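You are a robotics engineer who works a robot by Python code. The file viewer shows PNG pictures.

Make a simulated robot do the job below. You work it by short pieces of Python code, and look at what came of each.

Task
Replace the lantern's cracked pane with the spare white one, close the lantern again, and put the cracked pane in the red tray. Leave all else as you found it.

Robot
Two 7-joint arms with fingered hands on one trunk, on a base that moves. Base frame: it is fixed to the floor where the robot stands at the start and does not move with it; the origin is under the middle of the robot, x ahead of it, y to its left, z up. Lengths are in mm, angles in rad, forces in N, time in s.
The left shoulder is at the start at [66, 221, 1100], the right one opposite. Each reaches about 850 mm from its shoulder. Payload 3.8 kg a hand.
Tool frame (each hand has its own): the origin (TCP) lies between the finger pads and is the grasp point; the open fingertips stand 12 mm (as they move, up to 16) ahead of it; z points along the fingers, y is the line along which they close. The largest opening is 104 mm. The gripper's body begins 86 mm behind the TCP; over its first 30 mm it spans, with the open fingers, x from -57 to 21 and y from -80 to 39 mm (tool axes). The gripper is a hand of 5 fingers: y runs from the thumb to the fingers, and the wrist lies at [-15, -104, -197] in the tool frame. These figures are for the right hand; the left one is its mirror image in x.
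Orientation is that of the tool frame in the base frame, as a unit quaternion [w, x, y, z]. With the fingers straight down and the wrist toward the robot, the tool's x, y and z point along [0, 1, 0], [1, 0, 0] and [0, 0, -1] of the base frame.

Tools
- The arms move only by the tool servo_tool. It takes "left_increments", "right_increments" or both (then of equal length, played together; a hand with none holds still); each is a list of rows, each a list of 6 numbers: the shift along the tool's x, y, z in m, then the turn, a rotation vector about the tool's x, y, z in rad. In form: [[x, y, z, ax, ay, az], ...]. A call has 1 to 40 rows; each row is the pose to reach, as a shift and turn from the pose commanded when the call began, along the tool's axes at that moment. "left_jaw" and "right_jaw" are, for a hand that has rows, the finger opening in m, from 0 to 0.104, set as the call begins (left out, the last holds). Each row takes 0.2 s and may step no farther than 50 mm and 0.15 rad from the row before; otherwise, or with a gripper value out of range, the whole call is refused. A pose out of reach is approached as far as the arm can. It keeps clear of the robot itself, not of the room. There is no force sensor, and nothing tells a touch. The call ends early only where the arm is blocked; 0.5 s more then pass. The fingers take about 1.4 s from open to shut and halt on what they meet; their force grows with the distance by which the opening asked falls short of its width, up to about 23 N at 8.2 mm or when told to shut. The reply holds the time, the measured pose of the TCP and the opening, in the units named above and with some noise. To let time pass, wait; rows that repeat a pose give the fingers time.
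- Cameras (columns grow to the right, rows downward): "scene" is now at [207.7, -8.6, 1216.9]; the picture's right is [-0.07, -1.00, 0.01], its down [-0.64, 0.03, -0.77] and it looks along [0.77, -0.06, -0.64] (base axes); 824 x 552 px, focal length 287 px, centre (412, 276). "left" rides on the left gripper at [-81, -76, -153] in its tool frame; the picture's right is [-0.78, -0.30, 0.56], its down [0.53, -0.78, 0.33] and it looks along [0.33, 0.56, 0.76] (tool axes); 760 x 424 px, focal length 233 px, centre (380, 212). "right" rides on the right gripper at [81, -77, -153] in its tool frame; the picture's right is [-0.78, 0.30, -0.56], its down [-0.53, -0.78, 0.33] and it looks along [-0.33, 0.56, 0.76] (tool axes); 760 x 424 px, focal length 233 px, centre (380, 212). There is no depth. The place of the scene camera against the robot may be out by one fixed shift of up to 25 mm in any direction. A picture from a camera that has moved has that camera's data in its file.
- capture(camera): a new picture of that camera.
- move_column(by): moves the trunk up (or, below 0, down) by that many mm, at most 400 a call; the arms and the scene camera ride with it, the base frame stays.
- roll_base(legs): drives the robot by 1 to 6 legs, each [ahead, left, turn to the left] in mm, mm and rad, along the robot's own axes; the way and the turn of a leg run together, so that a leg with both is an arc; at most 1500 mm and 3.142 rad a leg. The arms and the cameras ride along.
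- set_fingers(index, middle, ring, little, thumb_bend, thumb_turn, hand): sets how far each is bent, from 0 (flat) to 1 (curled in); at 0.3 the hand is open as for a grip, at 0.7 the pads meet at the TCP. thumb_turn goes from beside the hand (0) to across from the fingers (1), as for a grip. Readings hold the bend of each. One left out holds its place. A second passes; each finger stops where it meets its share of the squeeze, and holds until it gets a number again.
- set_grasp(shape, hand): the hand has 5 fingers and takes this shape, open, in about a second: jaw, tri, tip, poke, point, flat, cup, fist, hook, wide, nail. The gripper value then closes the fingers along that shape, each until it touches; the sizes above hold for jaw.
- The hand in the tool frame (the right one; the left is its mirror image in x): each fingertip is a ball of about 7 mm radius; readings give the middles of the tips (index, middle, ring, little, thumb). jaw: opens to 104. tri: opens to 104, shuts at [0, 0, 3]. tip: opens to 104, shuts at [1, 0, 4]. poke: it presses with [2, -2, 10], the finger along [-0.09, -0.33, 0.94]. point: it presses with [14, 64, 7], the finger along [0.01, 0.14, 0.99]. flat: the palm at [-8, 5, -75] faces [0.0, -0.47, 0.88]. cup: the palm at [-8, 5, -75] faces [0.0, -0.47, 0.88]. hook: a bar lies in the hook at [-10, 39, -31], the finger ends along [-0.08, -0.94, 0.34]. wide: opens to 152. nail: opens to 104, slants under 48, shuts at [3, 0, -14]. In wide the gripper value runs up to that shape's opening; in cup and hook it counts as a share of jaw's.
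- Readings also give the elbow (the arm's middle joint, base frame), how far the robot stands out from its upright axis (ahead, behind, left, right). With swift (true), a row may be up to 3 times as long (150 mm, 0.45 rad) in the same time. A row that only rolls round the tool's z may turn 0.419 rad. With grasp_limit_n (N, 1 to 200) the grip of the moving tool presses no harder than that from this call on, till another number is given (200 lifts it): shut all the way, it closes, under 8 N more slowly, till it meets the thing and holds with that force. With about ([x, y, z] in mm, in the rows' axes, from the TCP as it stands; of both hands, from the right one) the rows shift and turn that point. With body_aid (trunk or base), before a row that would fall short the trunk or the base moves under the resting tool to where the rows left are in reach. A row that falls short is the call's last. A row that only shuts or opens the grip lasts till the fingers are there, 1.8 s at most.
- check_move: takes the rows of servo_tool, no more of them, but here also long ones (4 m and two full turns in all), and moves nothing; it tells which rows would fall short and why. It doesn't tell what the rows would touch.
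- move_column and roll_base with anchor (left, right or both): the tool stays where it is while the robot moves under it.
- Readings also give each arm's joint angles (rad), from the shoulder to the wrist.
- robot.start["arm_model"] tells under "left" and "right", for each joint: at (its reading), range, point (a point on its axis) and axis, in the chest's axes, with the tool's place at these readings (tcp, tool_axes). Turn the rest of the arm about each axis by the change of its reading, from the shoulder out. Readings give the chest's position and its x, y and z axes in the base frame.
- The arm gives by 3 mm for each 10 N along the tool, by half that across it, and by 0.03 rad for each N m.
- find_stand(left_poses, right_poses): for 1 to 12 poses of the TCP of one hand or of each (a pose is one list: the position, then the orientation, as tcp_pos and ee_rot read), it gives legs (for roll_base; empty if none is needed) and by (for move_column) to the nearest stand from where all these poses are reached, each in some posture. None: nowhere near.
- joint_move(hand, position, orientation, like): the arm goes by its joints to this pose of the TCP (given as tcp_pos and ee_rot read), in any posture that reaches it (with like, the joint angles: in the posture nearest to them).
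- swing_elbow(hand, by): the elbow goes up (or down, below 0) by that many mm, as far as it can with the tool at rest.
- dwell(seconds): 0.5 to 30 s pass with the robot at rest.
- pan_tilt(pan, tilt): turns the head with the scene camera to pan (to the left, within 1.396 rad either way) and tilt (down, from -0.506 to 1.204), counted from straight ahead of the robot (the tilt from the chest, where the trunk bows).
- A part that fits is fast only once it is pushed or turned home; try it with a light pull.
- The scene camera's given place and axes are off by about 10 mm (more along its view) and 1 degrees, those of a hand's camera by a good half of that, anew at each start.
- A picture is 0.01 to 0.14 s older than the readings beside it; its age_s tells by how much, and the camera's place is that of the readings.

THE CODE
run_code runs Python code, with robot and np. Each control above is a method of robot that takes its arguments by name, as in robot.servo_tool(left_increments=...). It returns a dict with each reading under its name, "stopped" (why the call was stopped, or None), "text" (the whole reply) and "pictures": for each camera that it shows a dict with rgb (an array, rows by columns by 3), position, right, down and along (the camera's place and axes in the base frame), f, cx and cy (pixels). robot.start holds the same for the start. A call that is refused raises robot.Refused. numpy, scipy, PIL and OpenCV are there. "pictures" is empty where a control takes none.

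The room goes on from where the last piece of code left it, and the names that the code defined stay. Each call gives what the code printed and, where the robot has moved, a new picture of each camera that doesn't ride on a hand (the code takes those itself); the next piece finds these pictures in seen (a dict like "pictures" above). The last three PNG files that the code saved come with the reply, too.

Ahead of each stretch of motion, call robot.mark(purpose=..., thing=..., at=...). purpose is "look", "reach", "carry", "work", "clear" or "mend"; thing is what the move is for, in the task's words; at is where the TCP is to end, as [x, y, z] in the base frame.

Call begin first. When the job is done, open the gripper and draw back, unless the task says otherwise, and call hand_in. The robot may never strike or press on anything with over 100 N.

Request:
begin()

```text
The code runs in /workdir/runs/start0.
clock: 0.0
left_tcp_pos: [567.7, 171.0, 1011.0]
left_ee_rot: [0.0, 0.707, 0.707, 0.0]
left_width: 103.5
left_shape: jaw
left_bend: [0.3, 0.3, 0.3, 0.3, 0.3, 0.97]
left_fingertips: [[-6.2, 58.3, 2.8], [11.2, 59.3, 3.5], [27.7, 60.4, -0.4], [43.2, 56.4, -18.8], [-0.9, -59.1, 2.5]]
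left_joint angles: [1.087, 0.298, -0.302, 1.88, 0.391, -2.007, 0.408]
left_elbow: [304.4, 299.0, 943.9]
right_tcp_pos: [457.6, -203.9, 964.3]
right_ee_rot: [-0.001, 0.708, 0.707, -0.001]
right_width: 103.5
right_shape: jaw
right_bend: [0.3, 0.3, 0.3, 0.3, 0.3, 0.97]
right_fingertips: [[6.3, 57.8, 3.0], [-10.9, 58.8, 4.3], [-27.6, 59.1, 0.2], [-42.6, 57.3, -19.3], [0.0, -58.8, 2.0]]
right_joint angles: [0.766, 0.635, -0.227, 2.354, 0.665, -2.005, 0.648]
right_elbow: [218.9, -387.8, 912.6]
trunk travel left (down, up): [-183.0, 274.0]
robot x, y, heading: [0.2, 3.1, -0.0]
stands out: [645.0, 351.0, 365.0, 464.0]
chest position: [27.1, -0.9, 1107.1]
chest axes: [[0.9807, 0.0, -0.1955], [0.0, 1.0, 0.0], [0.1955, 0.0, 0.9807]]
head pan, tilt: [-0.068, 0.499]
at 0 s; pictures: scene
```

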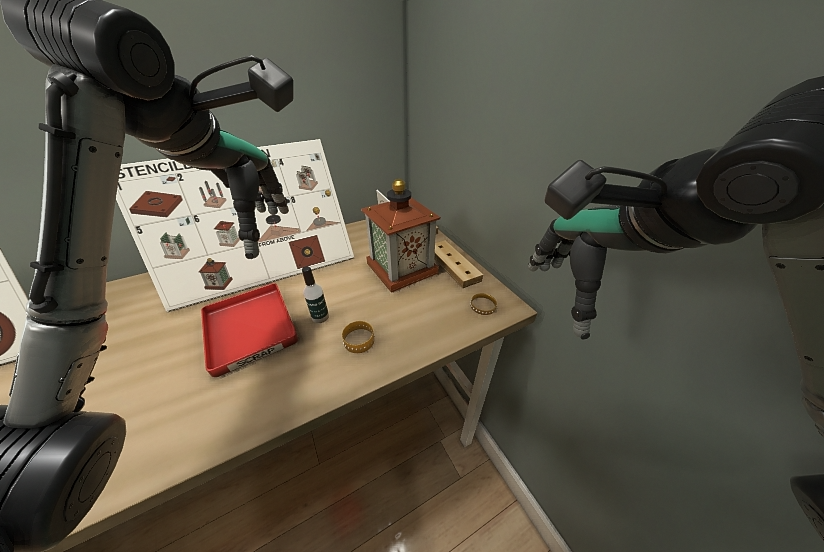

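```python
from PIL import Image
import json
def save(p,name,crop=None,scale=1):
    im=Image.fromarray(p['rgb'])
    if crop: im=im.crop(crop)
    if scale!=1: im=im.resize((int(im.width*scale),int(im.height*scale)),Image.LANCZOS)
    im.save(name)
print(robot.start.keys())
print(robot.start['text'] if 'text' in robot.start else '')
print(robot.start['arm_model'])
s0=robot.start['pictures']['scene']
print({k:v for k,v in s0.items() if k!='rgb'})
l=robot.capture(camera='left'); r=robot.capture(camera='right')
print(l['text'])
save(l['pictures']['left'],'l.png',scale=2); save(r['pictures']['right'],'r.png',scale=2)
save(s0,'s.png',(100,120,560,400),3.5)
```

```text
dict_keys(['stopped', 'text', 'clock', 'left_tcp_pos', 'left_ee_rot', 'left_width', 'left_shape', 'left_bend', 'left_fingertips', 'left_joint angles', 'left_elbow', 'right_tcp_pos', 'right_ee_rot', 'right_width', 'right_shape', 'right_bend', 'right_fingertips', 'right_joint angles', 'right_elbow', 'trunk travel left (down, up)', 'robot x, y, heading', 'stands out', 'chest position', 'chest axes', 'head pan, tilt', 'pictures', 'arm_model'])
clock: 0.0
left_tcp_pos: [567.7, 171.0, 1011.0]
left_ee_rot: [0.0, 0.707, 0.707, 0.0]
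left_width: 103.5
left_shape: jaw
left_bend: [0.3, 0.3, 0.3, 0.3, 0.3, 0.97]
left_fingertips: [[-6.2, 58.3, 2.8], [11.2, 59.3, 3.5], [27.7, 60.4, -0.4], [43.2, 56.4, -18.8], [-0.9, -59.1, 2.5]]
left_joint angles: [1.087, 0.298, -0.302, 1.88, 0.391, -2.007, 0.408]
left_elbow: [304.4, 299.0, 943.9]
right_tcp_pos: [457.6, -203.9, 964.3]
right_ee_rot: [-0.001, 0.708, 0.707, -0.001]
right_width: 103.5
right_shape: jaw
right_bend: [0.3, 0.3, 0.3, 0.3, 0.3, 0.97]
right_fingertips: [[6.3, 57.8, 3.0], [-10.9, 58.8, 4.3], [-27.6, 59.1, 0.2], [-42.6, 57.3, -19.3], [0.0, -58.8, 2.0]]
right_joint angles: [0.766, 0.635, -0.227, 2.354, 0.665, -2.005, 0.648]
right_elbow: [218.9, -387.8, 912.6]
trunk travel left (down, up): [-183.0, 274.0]
robot x, y, heading: [0.2, 3.1, -0.0]
stands out: [645.0, 351.0, 365.0, 464.0]
chest position: [27.1, -0.9, 1107.1]
chest axes: [[0.9807, 0.0, -0.1955], [0.0, 1.0, 0.0], [0.1955, 0.0, 0.9807]]
head pan, tilt: [-0.068, 0.499]
{'left': {'at': [1.08751, 0.2988, -0.30177, 1.88059, 0.39026, -2.00713, 0.40876], 'range': [[-1.15192, 2.96706], [-0.40143, 2.56563], [-2.56563, 2.56563], [0.03491, 2.51327], [-2.86234, 2.86234], [-2.00713, 2.00713], [-3.00197, 3.00197]], 'point': [[39.6, 152.1, 0.2], [39.6, 221.1, 0.2], [113.8, 246.9, -38.7], [302.2, 298.7, -105.6], [355.7, 266.6, -16.2], [408.9, 186.3, 184.9], [449.9, 186.3, 148.3]], 'axis': [[0.0, -1.0, 0.0], [0.4645, 0.0, 0.8856], [-0.8463, -0.2944, 0.4439], [0.1108, -0.9125, -0.3938], [-0.2382, 0.3603, -0.9019], [-0.2646, -0.9176, -0.2966], [-0.7463, 0.0, 0.6656]], 'slides': [False, False, False, False, False, False, False], 'tcp': [549.8, 171.3, 11.9], 'tool_axes': [[0.0, 1.0, 0.0], [0.9807, 0.0, 0.1954], [0.1954, 0.0, -0.9807]]}, 'right': {'at': [0.7669, 0.63565, -0.22654, 2.35515, 0.66532, -2.00591, 0.64804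], 'range': [[-1.15192, 2.96706], [-0.40143, 2.56563], [-2.56563, 2.56563], [0.03491, 2.51327], [-2.86234, 2.86234], [-2.00713, 2.00713], [-3.00197, 3.00197]], 'point': [[39.6, -152.1, 0.2], [39.6, -221.1, 0.2], [88.6, -273.1, -50.5], [226.2, -389.1, -151.8], [272.1, -340.3, -65.7], [309.4, -218.2, 117.2], [350.5, -218.3, 80.5]], 'axis': [[0.0, -1.0, 0.0], [-0.7199, 0.0, -0.6941], [0.5585, -0.5937, -0.5793], [-0.2398, -0.7841, 0.5724], [0.1675, 0.5473, 0.82], [0.4017, -0.7974, 0.4502], [0.7458, -0.0004, -0.6661]], 'slides': [False, False, False, False, False, False, False], 'tcp': [450.3, -203.3, -56.0], 'tool_axes': [[0.0004, 1.0, -0.0001], [0.9808, -0.0004, 0.1948], [0.1948, -0.0001, -0.9808]]}}
{'position': array([ 207.7,   -8.6, 1216.9]), 'right': array([-0.0667, -0.9977,  0.0133]), 'down': array([-0.64  ,  0.0326, -0.7677]), 'along': array([ 0.7655, -0.0597, -0.6406]), 'f': 286.7, 'cx': 412.0, 'cy': 276.0, 'age_s': 0.042}
taken
at 0 s; pictures: l.png, r.png, s.png
```

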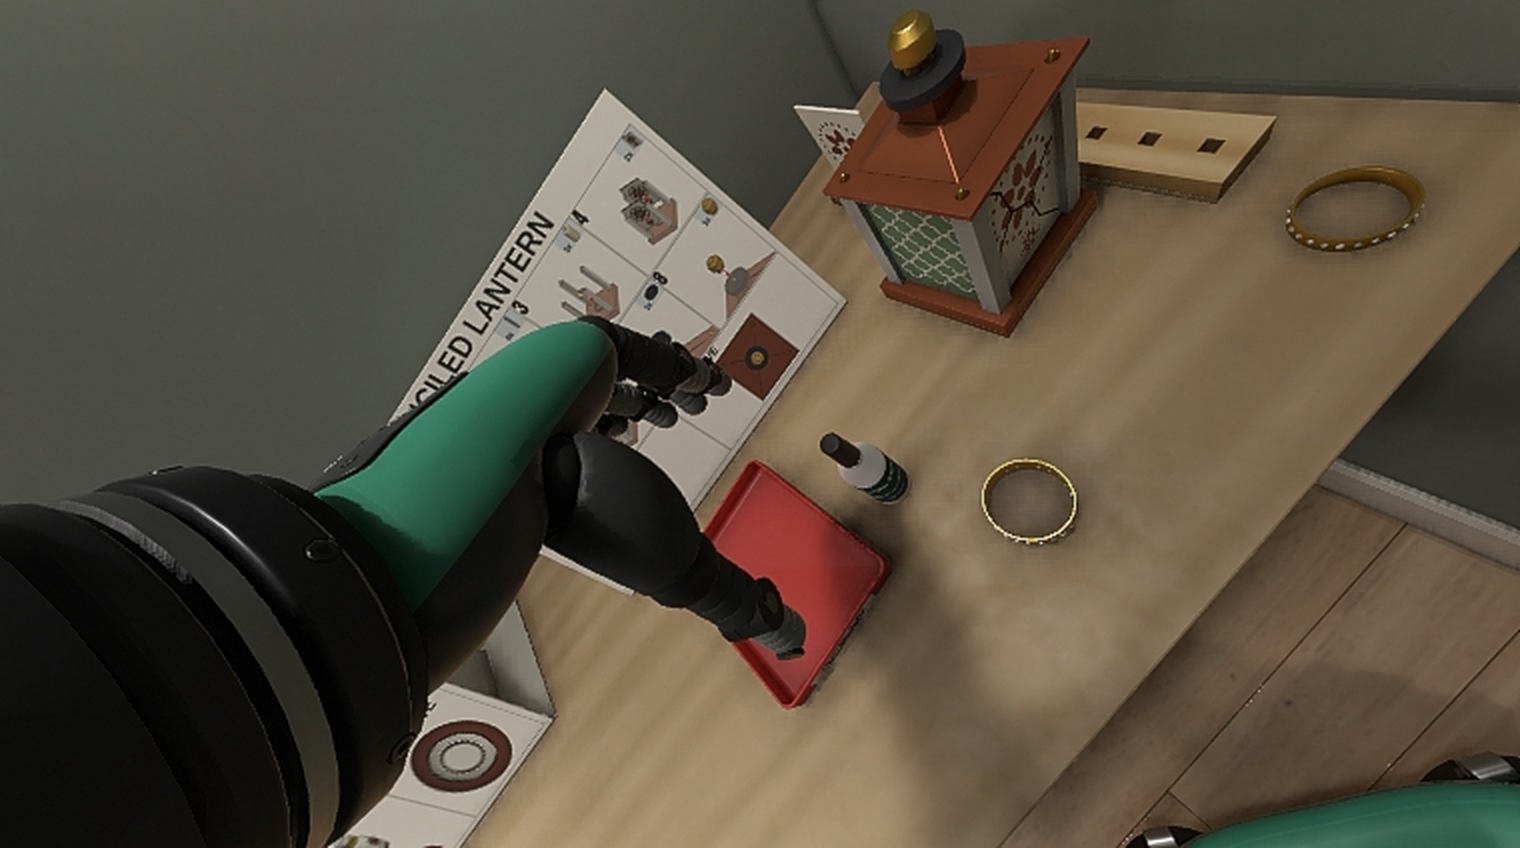

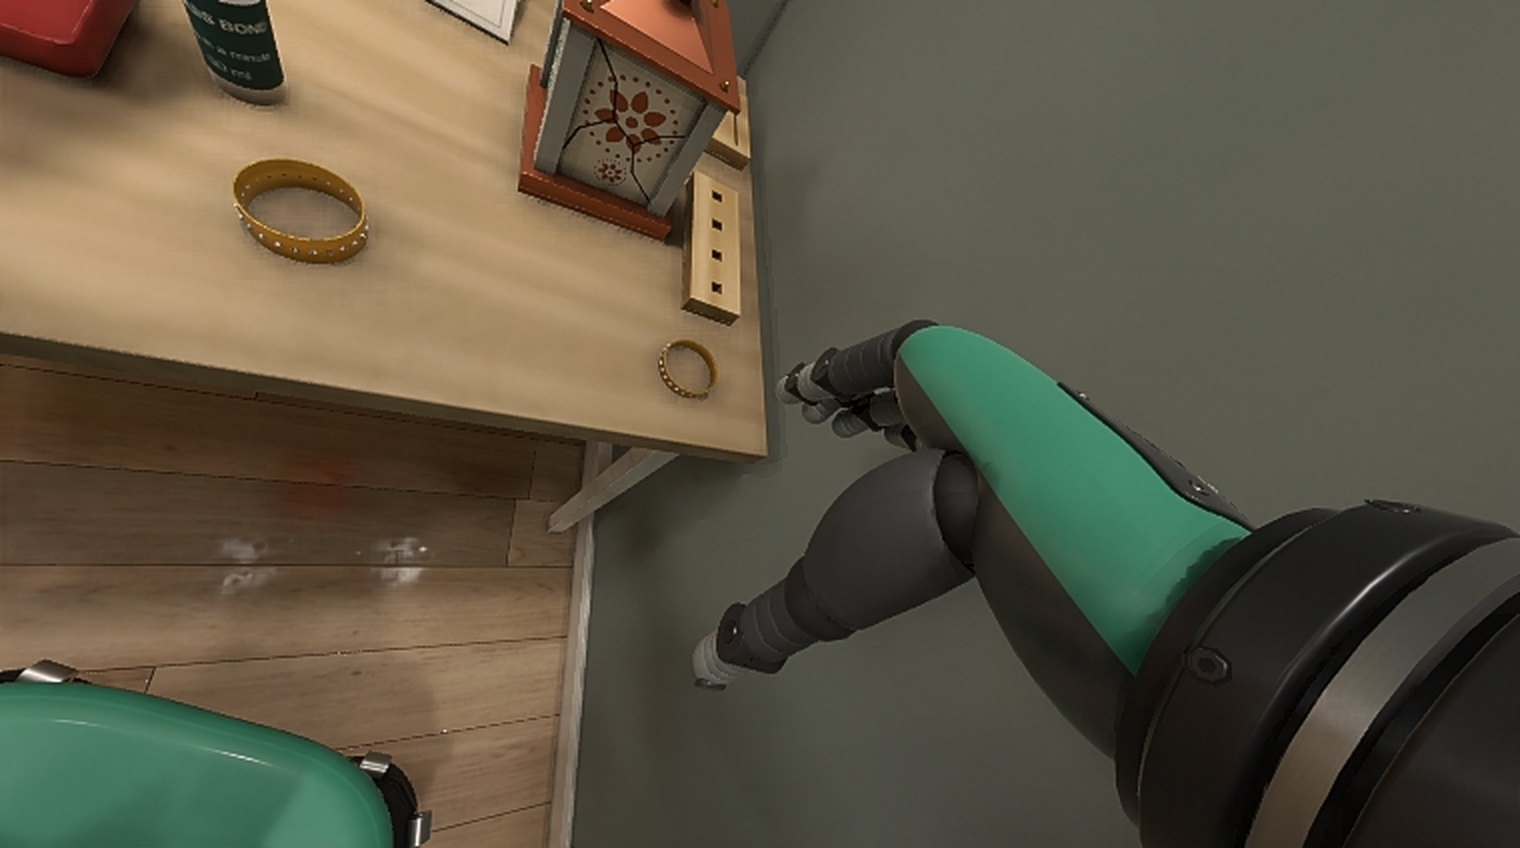

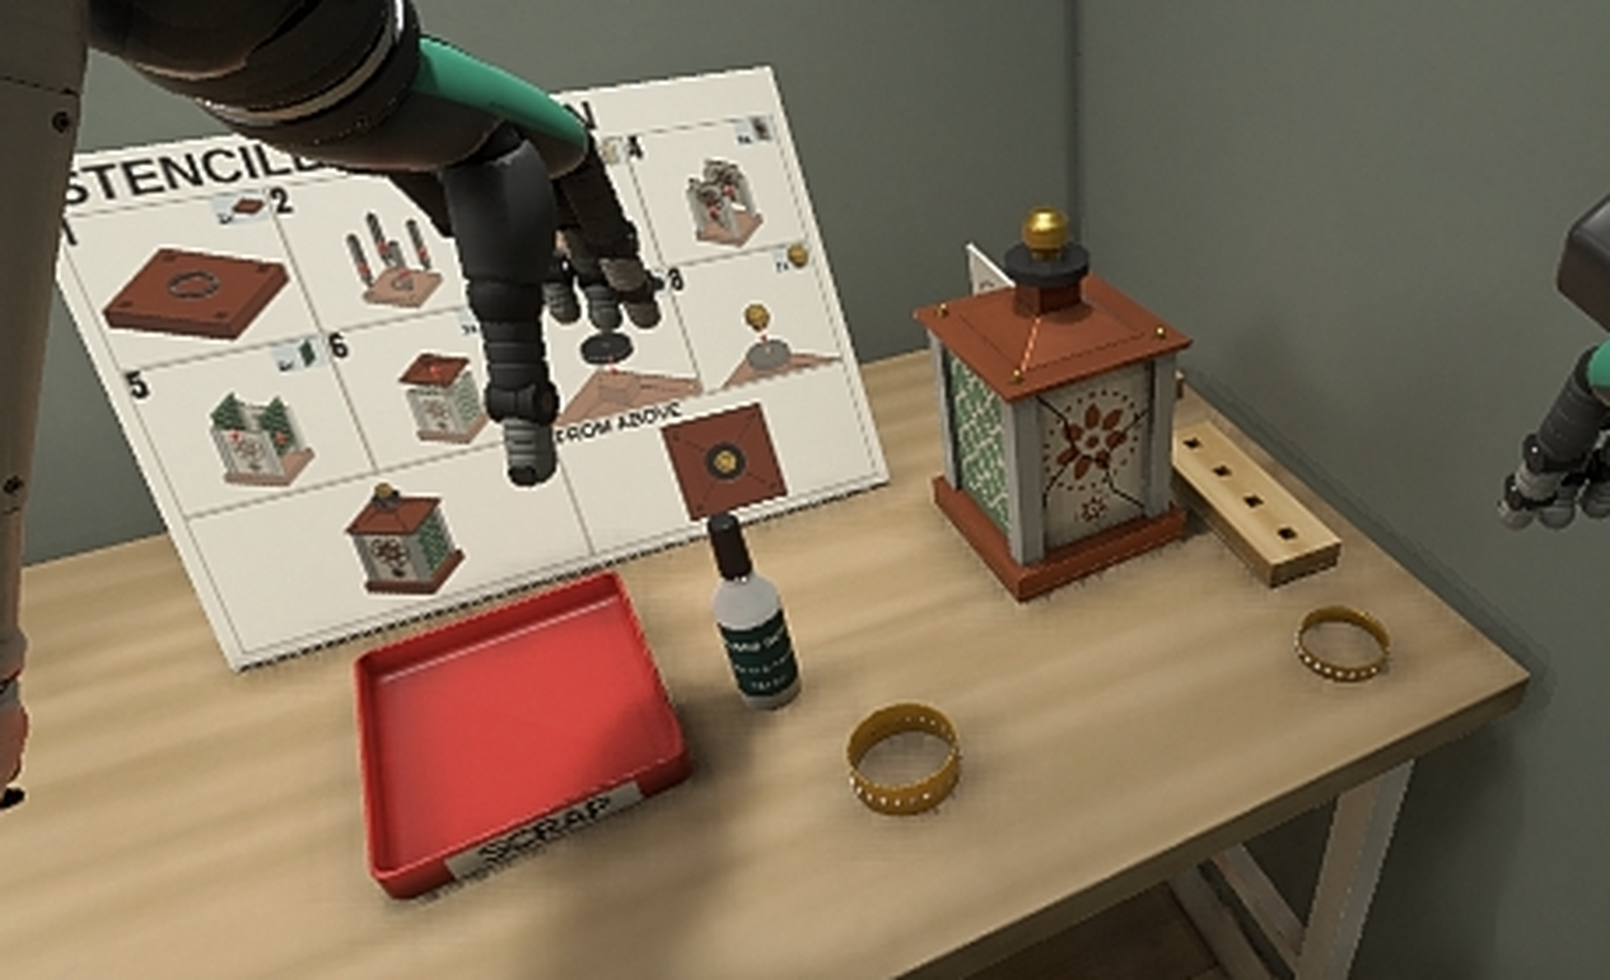

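```python
L0=l['pictures']['left']; R0=r['pictures']['right']
for p in (L0,R0): print({k:v for k,v in p.items() if k!='rgb'})
save(s0,'s.png',(350,165,510,325),7)
save(L0,'l.png',(385,0,655,180),5.5)
save(R0,'r.png',(240,0,400,180),6)
```

```text
{'position': array([ 492.8,   90.7, 1163.5]), 'right': array([-0.2975, -0.7749, -0.5578]), 'down': array([-0.7763,  0.5364, -0.3312]), 'along': array([ 0.5559,  0.3344, -0.761 ]), 'f': 232.6, 'cx': 380.0, 'cy': 212.0, 'age_s': 0.051}
{'position': array([ 383.9, -121.6, 1114.9]), 'right': array([ 0.2971, -0.7764,  0.5559]), 'down': array([-0.7778, -0.5344, -0.3308]), 'along': array([ 0.5539, -0.3341, -0.7627]), 'f': 232.6, 'cx': 380.0, 'cy': 212.0, 'age_s': 0.036}
at 0 s; pictures: s.png, l.png, r.png
```

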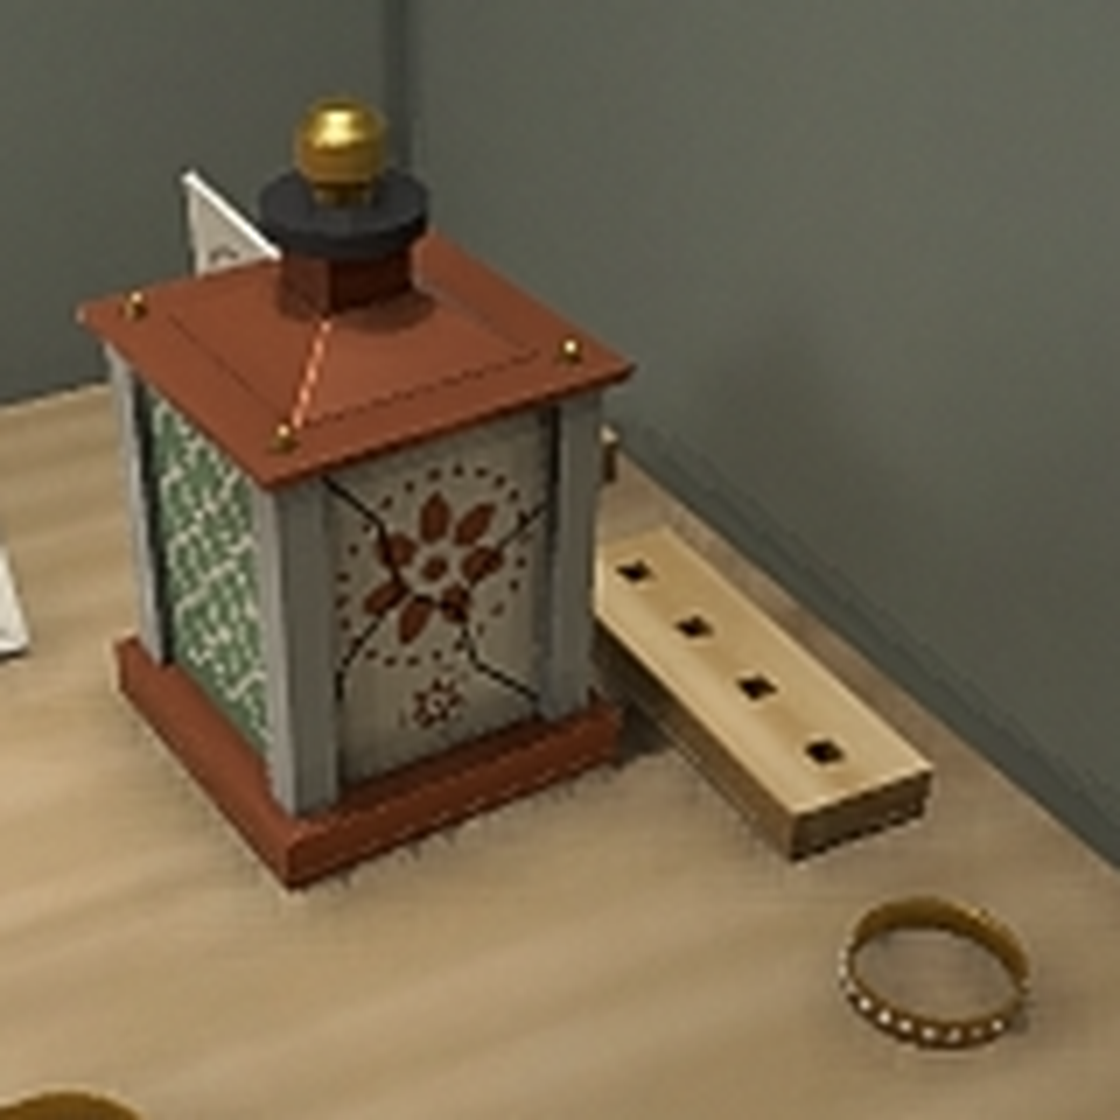

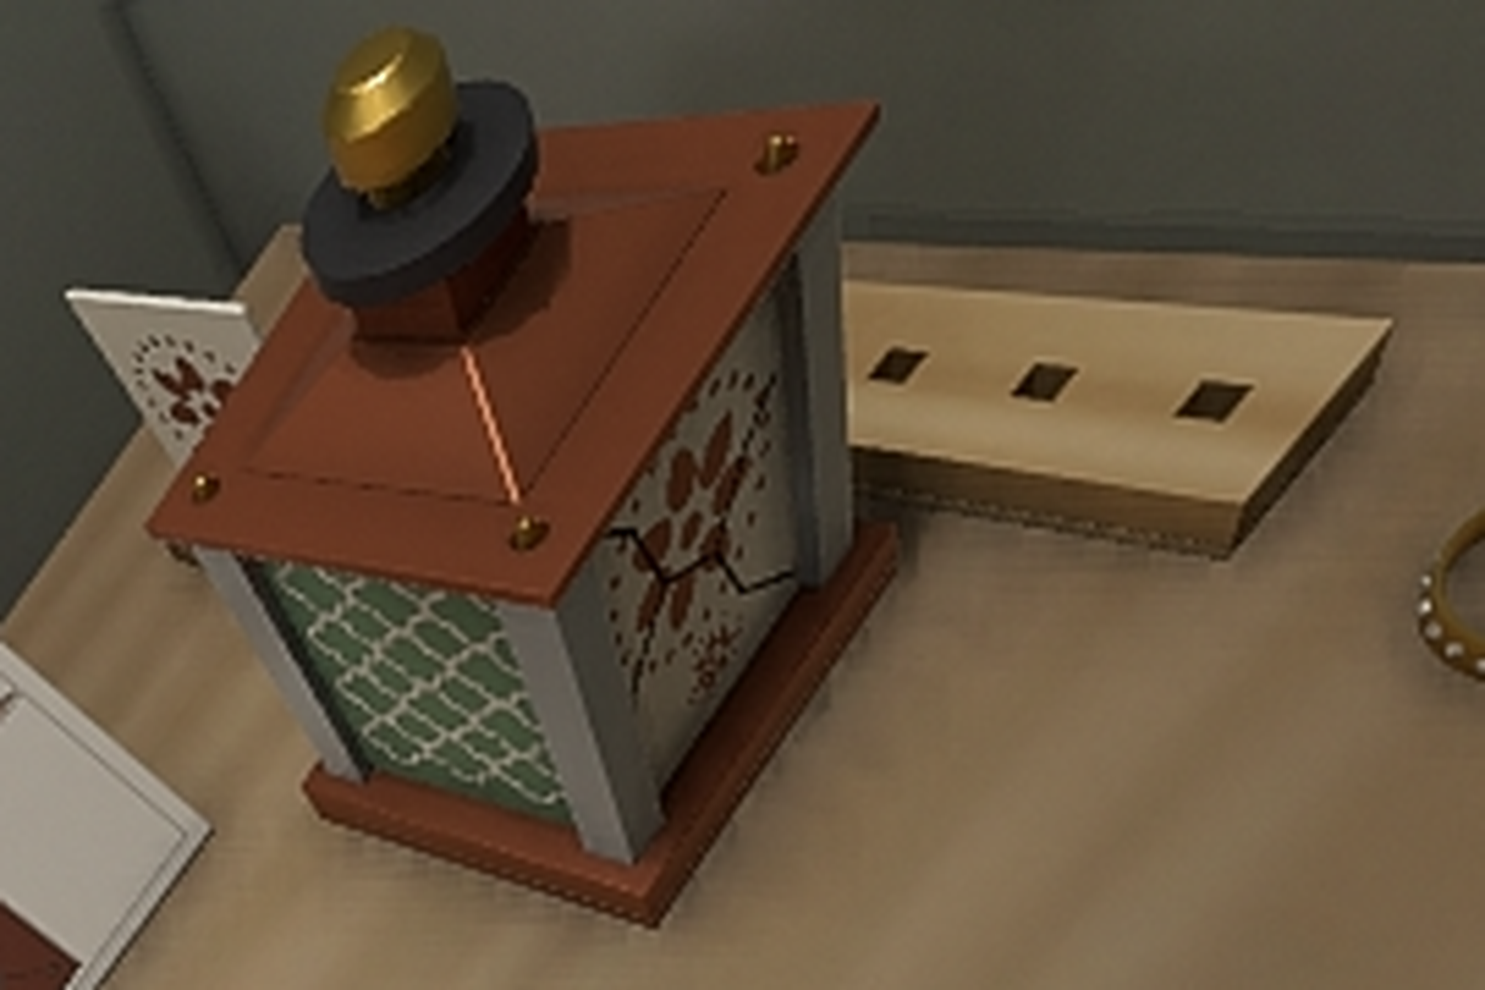

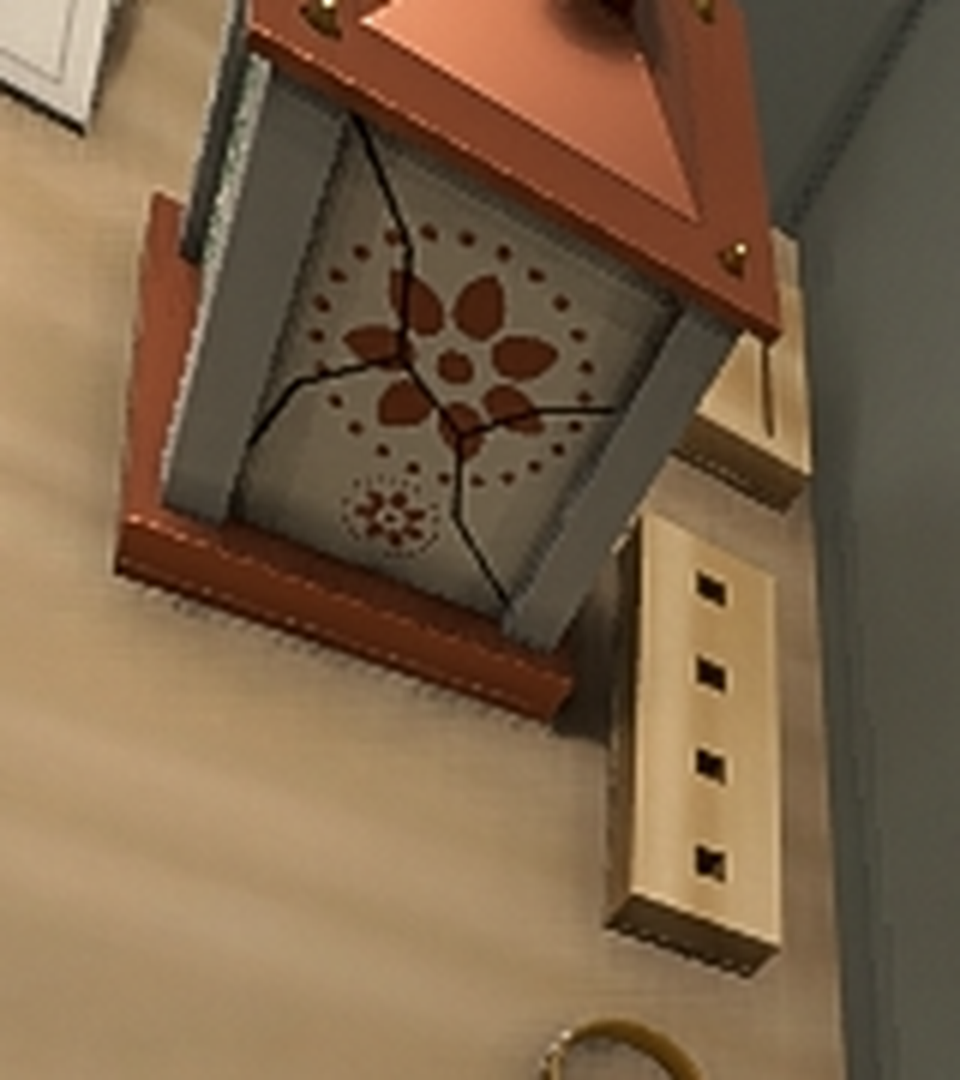

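```python
np.set_printoptions(precision=1,suppress=True,linewidth=160)
def ray(p,u,v):
    d=np.array(p['along'])+np.array(p['right'])*(u-p['cx'])/p['f']+np.array(p['down'])*(v-p['cy'])/p['f']
    return np.array(p['position'],float),d/np.linalg.norm(d)
def tri(obs):
    A=np.zeros((3,3));b=np.zeros(3);rs=[]
    for p,u,v in obs:
        o,d=ray(p,u,v);M=np.eye(3)-np.outer(d,d);A+=M;b+=M@o;rs.append((o,M))
    X=np.linalg.solve(A,b)
    return X,np.array([np.linalg.norm(M@(X-o)) for o,M in rs])
def onz(p,u,v,z):
    o,d=ray(p,u,v);return o+d*(z-o[2])/d[2]
def proj(p,X):
    d=np.array(X,float)-p['position'];z=d@p['along']
    return np.array([p['cx']+p['f']*(d@p['right'])/z,p['cy']+p['f']*(d@p['down'])/z])
S=lambda x,y:(s0,350+x/7,165+y/7)
Lc=lambda x,y:(L0,385+x/5.5,y/5.5)
Rc=lambda x,y:(R0,240+x/6,y/6)
pts={'roofFL':[S(272,485),Lc(553,600),Rc(250,35)],'roofFR':[S(635,367),Lc(878,102),Rc(780,335)],'roofBL':[S(78,312),Lc(147,528)],
'baseFLb':[S(291,888),Lc(657,926),Rc(117,572)],'baseFLt':[S(290,845),Lc(648,897),Rc(122,520)],'baseFRt':[S(620,712),Lc(895,525),Rc(570,680)],'baseBLt':[S(115,645),Lc(303,785),Rc(153,193)],
'pinFL':[S(284,436),Lc(527,533),Rc(322,12)],'pinFR':[S(570,348),Lc(778,150),Rc(735,257)],'pinBL':[S(135,304),Lc(204,487)],
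'ball':[S(341,143),Lc(390,108)],'spareTopFar':[S(188,174),Lc(67,293)],
'rackNL':[S(795,815),Lc(1243,503),Rc(634,895)],'rackNR':[S(933,770),Lc(1392,320),Rc(780,950)],'hole1':[S(823,751),Lc(1214,401),Rc(710,862)],'hole2':[S(757,686),Lc(1045,382),Rc(710,765)],'hole3':[S(694,627),Lc(898,365),Rc(711,676)],
'crack1':[S(401,590),Lc(666,582),Rc(402,357)],'crack2':[S(459,604),Lc(717,556),Rc(462,437)]}
for k,o in pts.items():
    X,e=tri(o); 
    extra=tri(o[1:]) if len(o)==3 else ''
    print(k,X,e,extra)
```

```text
roofFL [715.4  10.9 906.9] [10.2  5.5  5.7] (array([716.8,  16.5, 906.9]), array([1.7, 1.7]))
roofFR [ 781.5 -106.2  905.3] [9.6 3.8 6.4] (array([ 780.3, -100.6,  906.2]), array([1.6, 1.6]))
roofBL [877.1  72.5 879. ] [2.2 2.2] 
baseFLb [714.4  11.3 747.7] [11.   5.8  7.1] (array([715.7,  17.1, 747.6]), array([3.2, 3.2]))
baseFLt [712.4  11.6 769.5] [11.6  6.3  7.6] (array([713.8,  17.7, 769.4]), array([3.6, 3.6]))
baseFRt [ 779.8 -109.   767.1] [11.8  4.9  8. ] (array([ 778.8, -102.4,  769.1]), array([2.6, 2.6]))
baseBLt [830.   74.8 771.7] [10.9  6.9  6.9] (array([832. ,  80.2, 772.8]), array([4.1, 4.1]))
pinFL [733.9   6.2 911.4] [9.3 4.9 5.2] (array([735.2,  11.3, 910.9]), array([1.5, 1.5]))
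pinFR [785.5 -85.9 909.9] [9.1 3.8 5.8] (array([784.8, -80.9, 910.2]), array([1.3, 1.3]))
pinBL [864.4  51.6 887.3] [3.3 3.3] 
ball [835.7 -22.9 957.1] [2. 2.] 
spareTopFar [1092.3   40.2  839.4] [0.7 0.7] 
rackNL [ 724.4 -164.2  760.6] [10.7  4.   7.4] (array([ 723.3, -157.9,  761.8]), array([2.3, 2.3]))
rackNR [ 748.6 -219.2  758.5] [11.   3.4  8.3] (array([ 746. , -211.6,  761.4]), array([2.7, 2.7]))
hole1 [ 756.4 -180.5  763. ] [10.7  3.8  7.5] (array([ 754.5, -173.8,  765.2]), array([2., 2.]))
hole2 [ 795.3 -163.5  763.9] [11.1  4.1  7.8] (array([ 793.2, -156.7,  766.2]), array([2.3, 2.3]))
hole3 [ 835.1 -146.9  763.6] [10.7  4.1  7.7] (array([ 833.1, -140.5,  766. ]), array([2.6, 2.6]))
crack1 [752.9 -29.2 842.5] [10.   4.9  6.2] (array([753.4, -23.9, 843.1]), array([2.2, 2.2]))
crack2 [763.3 -48.7 827.6] [10.6  5.1  6.2] (array([764. , -43.2, 827.1]), array([1.6, 1.6]))
at 0 s; pictures: none, as the robot has not moved
```

```python
zt=750
print('table FR corner', tri([(s0,537,313),(R0,766/2,457/2)]), onz(R0,766/2,457/2,zt), onz(s0,537,313,zt))
print('front edge', onz(R0,0,334/2,zt), onz(s0,200,464,zt),onz(s0,60,535,zt),onz(L0,1520/2,240/2,zt),onz(L0,1000/2,845/2,zt))
print('back right corner',onz(R0,742/2,77/2,zt),onz(L0,385+285/5.5,225/5.5,zt))
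print('tray top', [onz(s0,100+x/3.5,120+y/3.5,775) for x,y in [(357,660),(612,572),(690,742),(380,880)]])
print('tray top L', [onz(L0,x/2,y/2,775) for x,y in [(753,460),(892,565),(790,708)]])
print('bottle', tri([(s0,100+723/3.5,120+522/3.5),(L0,830/2,441/2)]))
print('ring1',onz(L0,1030/2,500/2,760),'ring2',onz(L0,1356/2,208/2,760),onz(R0,688/2,369/2,760))
print('board',onz(s0,100+887/3.5,120+483/3.5,zt),onz(L0,846/2,301/2,zt),onz(s0,100+240/3.5,120+670/3.5,zt), tri([(s0,100+770/3.5,120+67/3.5),(L0,605/2,88/2)]))
print('leg foot',onz(s0,467,446,0),onz(R0,556/2,531/2,0))
print('wall foot',onz(s0,485,455,0),onz(s0,550,552,0),onz(R0,570/2,620/2,0),onz(R0,552/2,840/2,0))
print('base front',[onz(R0,x/2,y/2,250) for x,y in [(0,680),(150,695),(350,760),(390,840)]])
print('rack2',onz(R0,240+810/6,478/6,770),onz(R0,240+700/6,418/6,770),onz(R0,240+770/6,432/6,770))
save(s0,'s.png',(300,280,650,552),3)
```

```text
table FR corner (array([ 583.3, -281.8,  799.7]), array([6.9, 6.9])) [ 619.3 -300.5  750. ] [ 623.7 -320.7  750. ]
front edge [433.6 114.  750. ] [367.6 274.4 750. ] [300.8 404.4 750. ] [ 593.9 -216.1  750. ] [400.8 219.5 750. ]
back right corner [1146.1  -57.4  750. ] [1159.7  -67.1  750. ]
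tray top [array([652. , 395.7, 775. ]), array([725.1, 268.7, 775. ]), array([578.2, 183.7, 775. ]), array([500.4, 313. , 775. ])]
tray top L [array([742.6, 284.2, 775. ]), array([582.8, 196.3, 775. ]), array([517.2, 328.6, 775. ])]
bottle (array([664.3, 170. , 860.8]), array([4.6, 4.6]))
ring1 [583.6  80.9 760. ] ring2 [ 656.2 -186.3  760. ] [ 646.9 -187.7  760. ]
board [850.5 102.9 750. ] [868.8 117.  750. ] [672.3 486.2 750. ] (array([1167.3,  205.5,  974.7]), array([2.5, 2.5]))
leg foot [ 623.1 -266.6    0. ] [ 635.9 -241.6    0. ]
wall foot [ 588.  -328.4    0. ] [ 311.6 -459.2    0. ] [ 487.4 -360.7    0. ] [ 149.8 -518.1    0. ]
base front [array([216.1, 177.2, 250. ]), array([235.6,  69.8, 250. ]), array([ 227.5, -142.4,  250. ]), array([ 166.1, -233.7,  250. ])]
rack2 [ 966.2 -129.5  770. ] [943.8 -82.  770. ] [ 971.2 -106.2  770. ]
at 0 s; pictures: s.png
```

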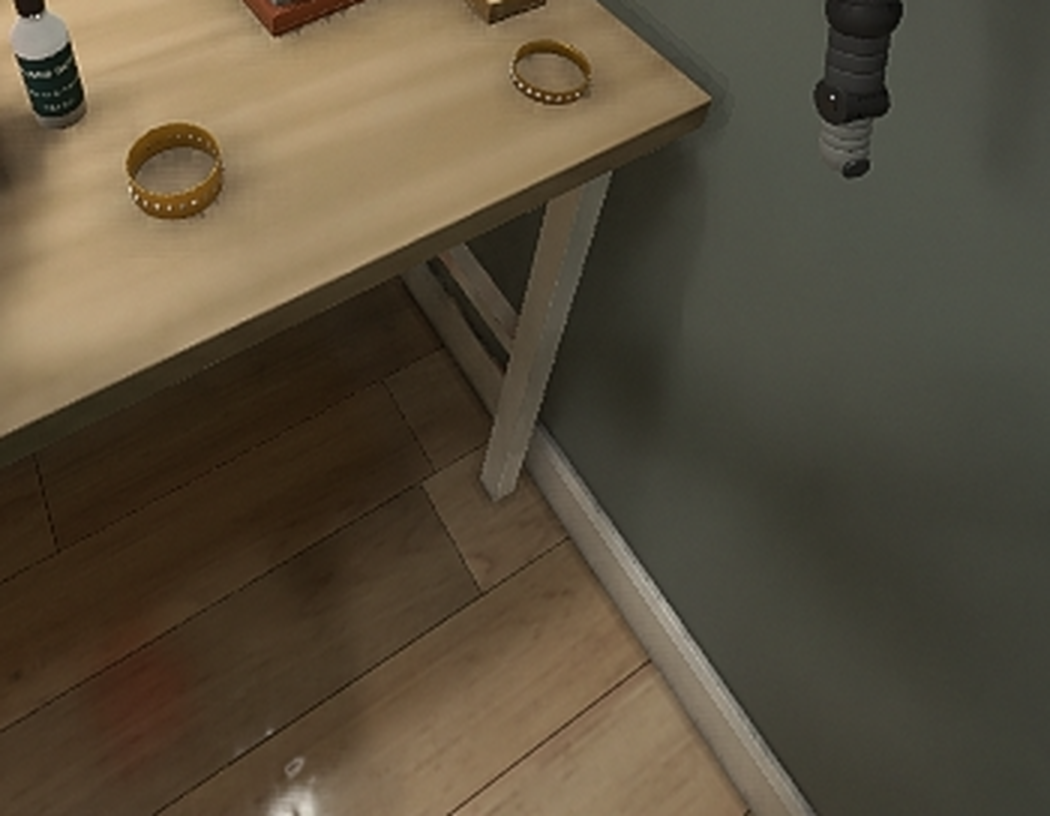

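```python
from scipy.spatial.transform import Rotation as Rot
from scipy.optimize import least_squares
TH=np.radians(24.5)
Av=np.array([np.cos(TH),np.sin(TH),0]);Bv=np.array([-np.sin(TH),np.cos(TH),0]);Zv=np.array([0,0,1.])
def T2W(a,b,z): return Av*a+Bv*b+Zv*z
def W2T(p): p=np.array(p,float);return np.array([p@Av,p@Bv,p[2]])
def q2R(q): return Rot.from_quat([q[1],q[2],q[3],q[0]]).as_matrix()
def R2q(R): q=Rot.from_matrix(R).as_quat();return [float(q[3]),float(q[0]),float(q[1]),float(q[2])]
def Ryz(y,z):
    z=np.array(z,float);z/=np.linalg.norm(z);y=np.array(y,float);y-=z*(y@z);y/=np.linalg.norm(y);return np.column_stack([np.cross(y,z),y,z])
def hd(deg): return np.array([np.cos(np.radians(deg)),np.sin(np.radians(deg)),0])
def pose(p,R): return [float(v) for v in p]+R2q(R)
AM=robot.start['arm_model']
def fk(side,q):
    m=AM[side];R=np.eye(3);t=np.zeros(3);P=[]
    for i in range(7):
        p=np.array(m['point'][i]);a=np.array(m['axis'][i]);a=a/np.linalg.norm(a)
        P.append(R@p+t)
        Ri=Rot.from_rotvec(a*(q[i]-m['at'][i])).as_matrix()
        t=R@(p-Ri@p)+t;R=R@Ri
    return R@np.array(m['tcp'])+t,R@np.array(m['tool_axes']).T,np.array(P)
st=robot.start
Cp=np.array(st['chest position']);CR=np.array(st['chest axes']).T
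for s in('left','right'):
    p,R,P=fk(s,st[s+'_joint angles']);print(CR@p+Cp,(CR@R).round(2).tolist());print((CR@P.T).T+Cp)
    print(np.linalg.norm(P[3]-P[1]),np.linalg.norm(P[5]-P[3]))
# spare pane estimates from left camera for a few heights
for z in (860,875,890):
    a=onz(*Lc(67,293),z);b=onz(*Lc(243,303),z);print(z,W2T(a),W2T(b),np.linalg.norm(a-b))
Rsp=Ryz(-Bv,-Zv);Rin=Ryz(hd(28.6),-Zv)
LP=[pose(T2W(900,-390,870),Rsp),pose(T2W(900,-390,1030),Rsp),pose(T2W(680,-348,890),Rin),pose(T2W(680,-348,1045),Rin),pose(T2W(690,10,850),Rin)]
print(robot.find_stand(left_poses=LP)['text'])
print(robot.find_stand(right_poses=LP)['text'])
```

```text
[ 568.5  169.9 1010.9] [[0.0, 1.0, -0.0], [1.0, -0.0, -0.0], [-0.0, -0.0, -1.0]]
[[  66.   151.2 1099.6]
 [  66.   220.2 1099.6]
 [ 131.1  245.9 1046.9]
 [ 302.8  297.6  944.3]
 [ 372.8  265.5 1021.4]
 [ 464.5  185.2 1208.2]
 [ 497.5  185.1 1164.2]]
293.55435619804285 329.2550699214656
[ 457.9 -204.   963.6] [[0.0, 1.0, -0.0], [1.0, -0.0, 0.0], [0.0, -0.0, -1.0]]
[[  66.  -153.  1099.6]
 [  66.  -222.  1099.6]
 [ 104.1 -274.  1040.2]
 [ 219.2 -389.8  913.8]
 [ 281.2 -341.1  989.1]
 [ 353.9 -219.1 1161.1]
 [ 386.9 -219.1 1117.1]]
293.50904574769544 329.3782781266807
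860 [ 976.5 -396.8  860. ] [ 877.6 -397.6  860. ] 98.81486891680106
875 [ 952.2 -383.2  875. ] [ 858.3 -384.   875. ] 93.93110274298884
890 [ 928.  -369.6  890. ] [ 838.9 -370.4  890. ] 89.04733656917651
legs: [[225.0, 0.0, 0.0], [0.0, 0.0, -1.047]]
by: 100.0
legs: [[225.0, 150.0, 0.0], [0.0, 0.0, 0.524]]
by: -100.0
at 0 s; pictures: scene
```

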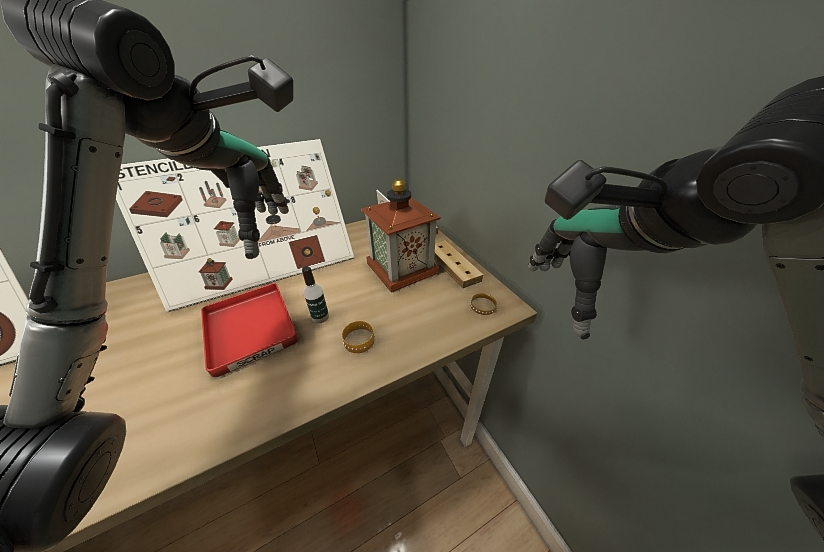

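```python
for z in (500,650,750,850):
    print(z,[(x,proj(R0,[x,0,z]).round().tolist(),proj(L0,[x,0,z]).round().tolist()) for x in (100,150,200,250)])
# board right edge
save(L0,'l.png',(180,30,440,310),4.5)
save(s0,'s.png',(230,125,380,290),7)
```

```text
500 [(100, [-67.0, 520.0], [886.0, 644.0]), (150, [-14.0, 461.0], [824.0, 570.0]), (200, [30.0, 413.0], [773.0, 509.0]), (250, [67.0, 371.0], [731.0, 458.0])]
650 [(100, [-269.0, 672.0], [1155.0, 910.0]), (150, [-153.0, 554.0], [1008.0, 743.0]), (200, [-67.0, 466.0], [902.0, 622.0]), (250, [-1.0, 399.0], [823.0, 532.0])]
750 [(100, [-724.0, 1012.0], [1853.0, 1598.0]), (150, [-409.0, 723.0], [1379.0, 1091.0]), (200, [-223.0, 552.0], [1122.0, 816.0]), (250, [-99.0, 439.0], [961.0, 643.0])]
850 [(100, [-17847.0, 13823.0], [-7945.0, -8070.0]), (150, [-1892.0, 1706.0], [4947.0, 4439.0]), (200, [-777.0, 859.0], [2079.0, 1657.0]), (250, [-370.0, 550.0], [1388.0, 986.0])]
at 0 s; pictures: l.png, s.png
```

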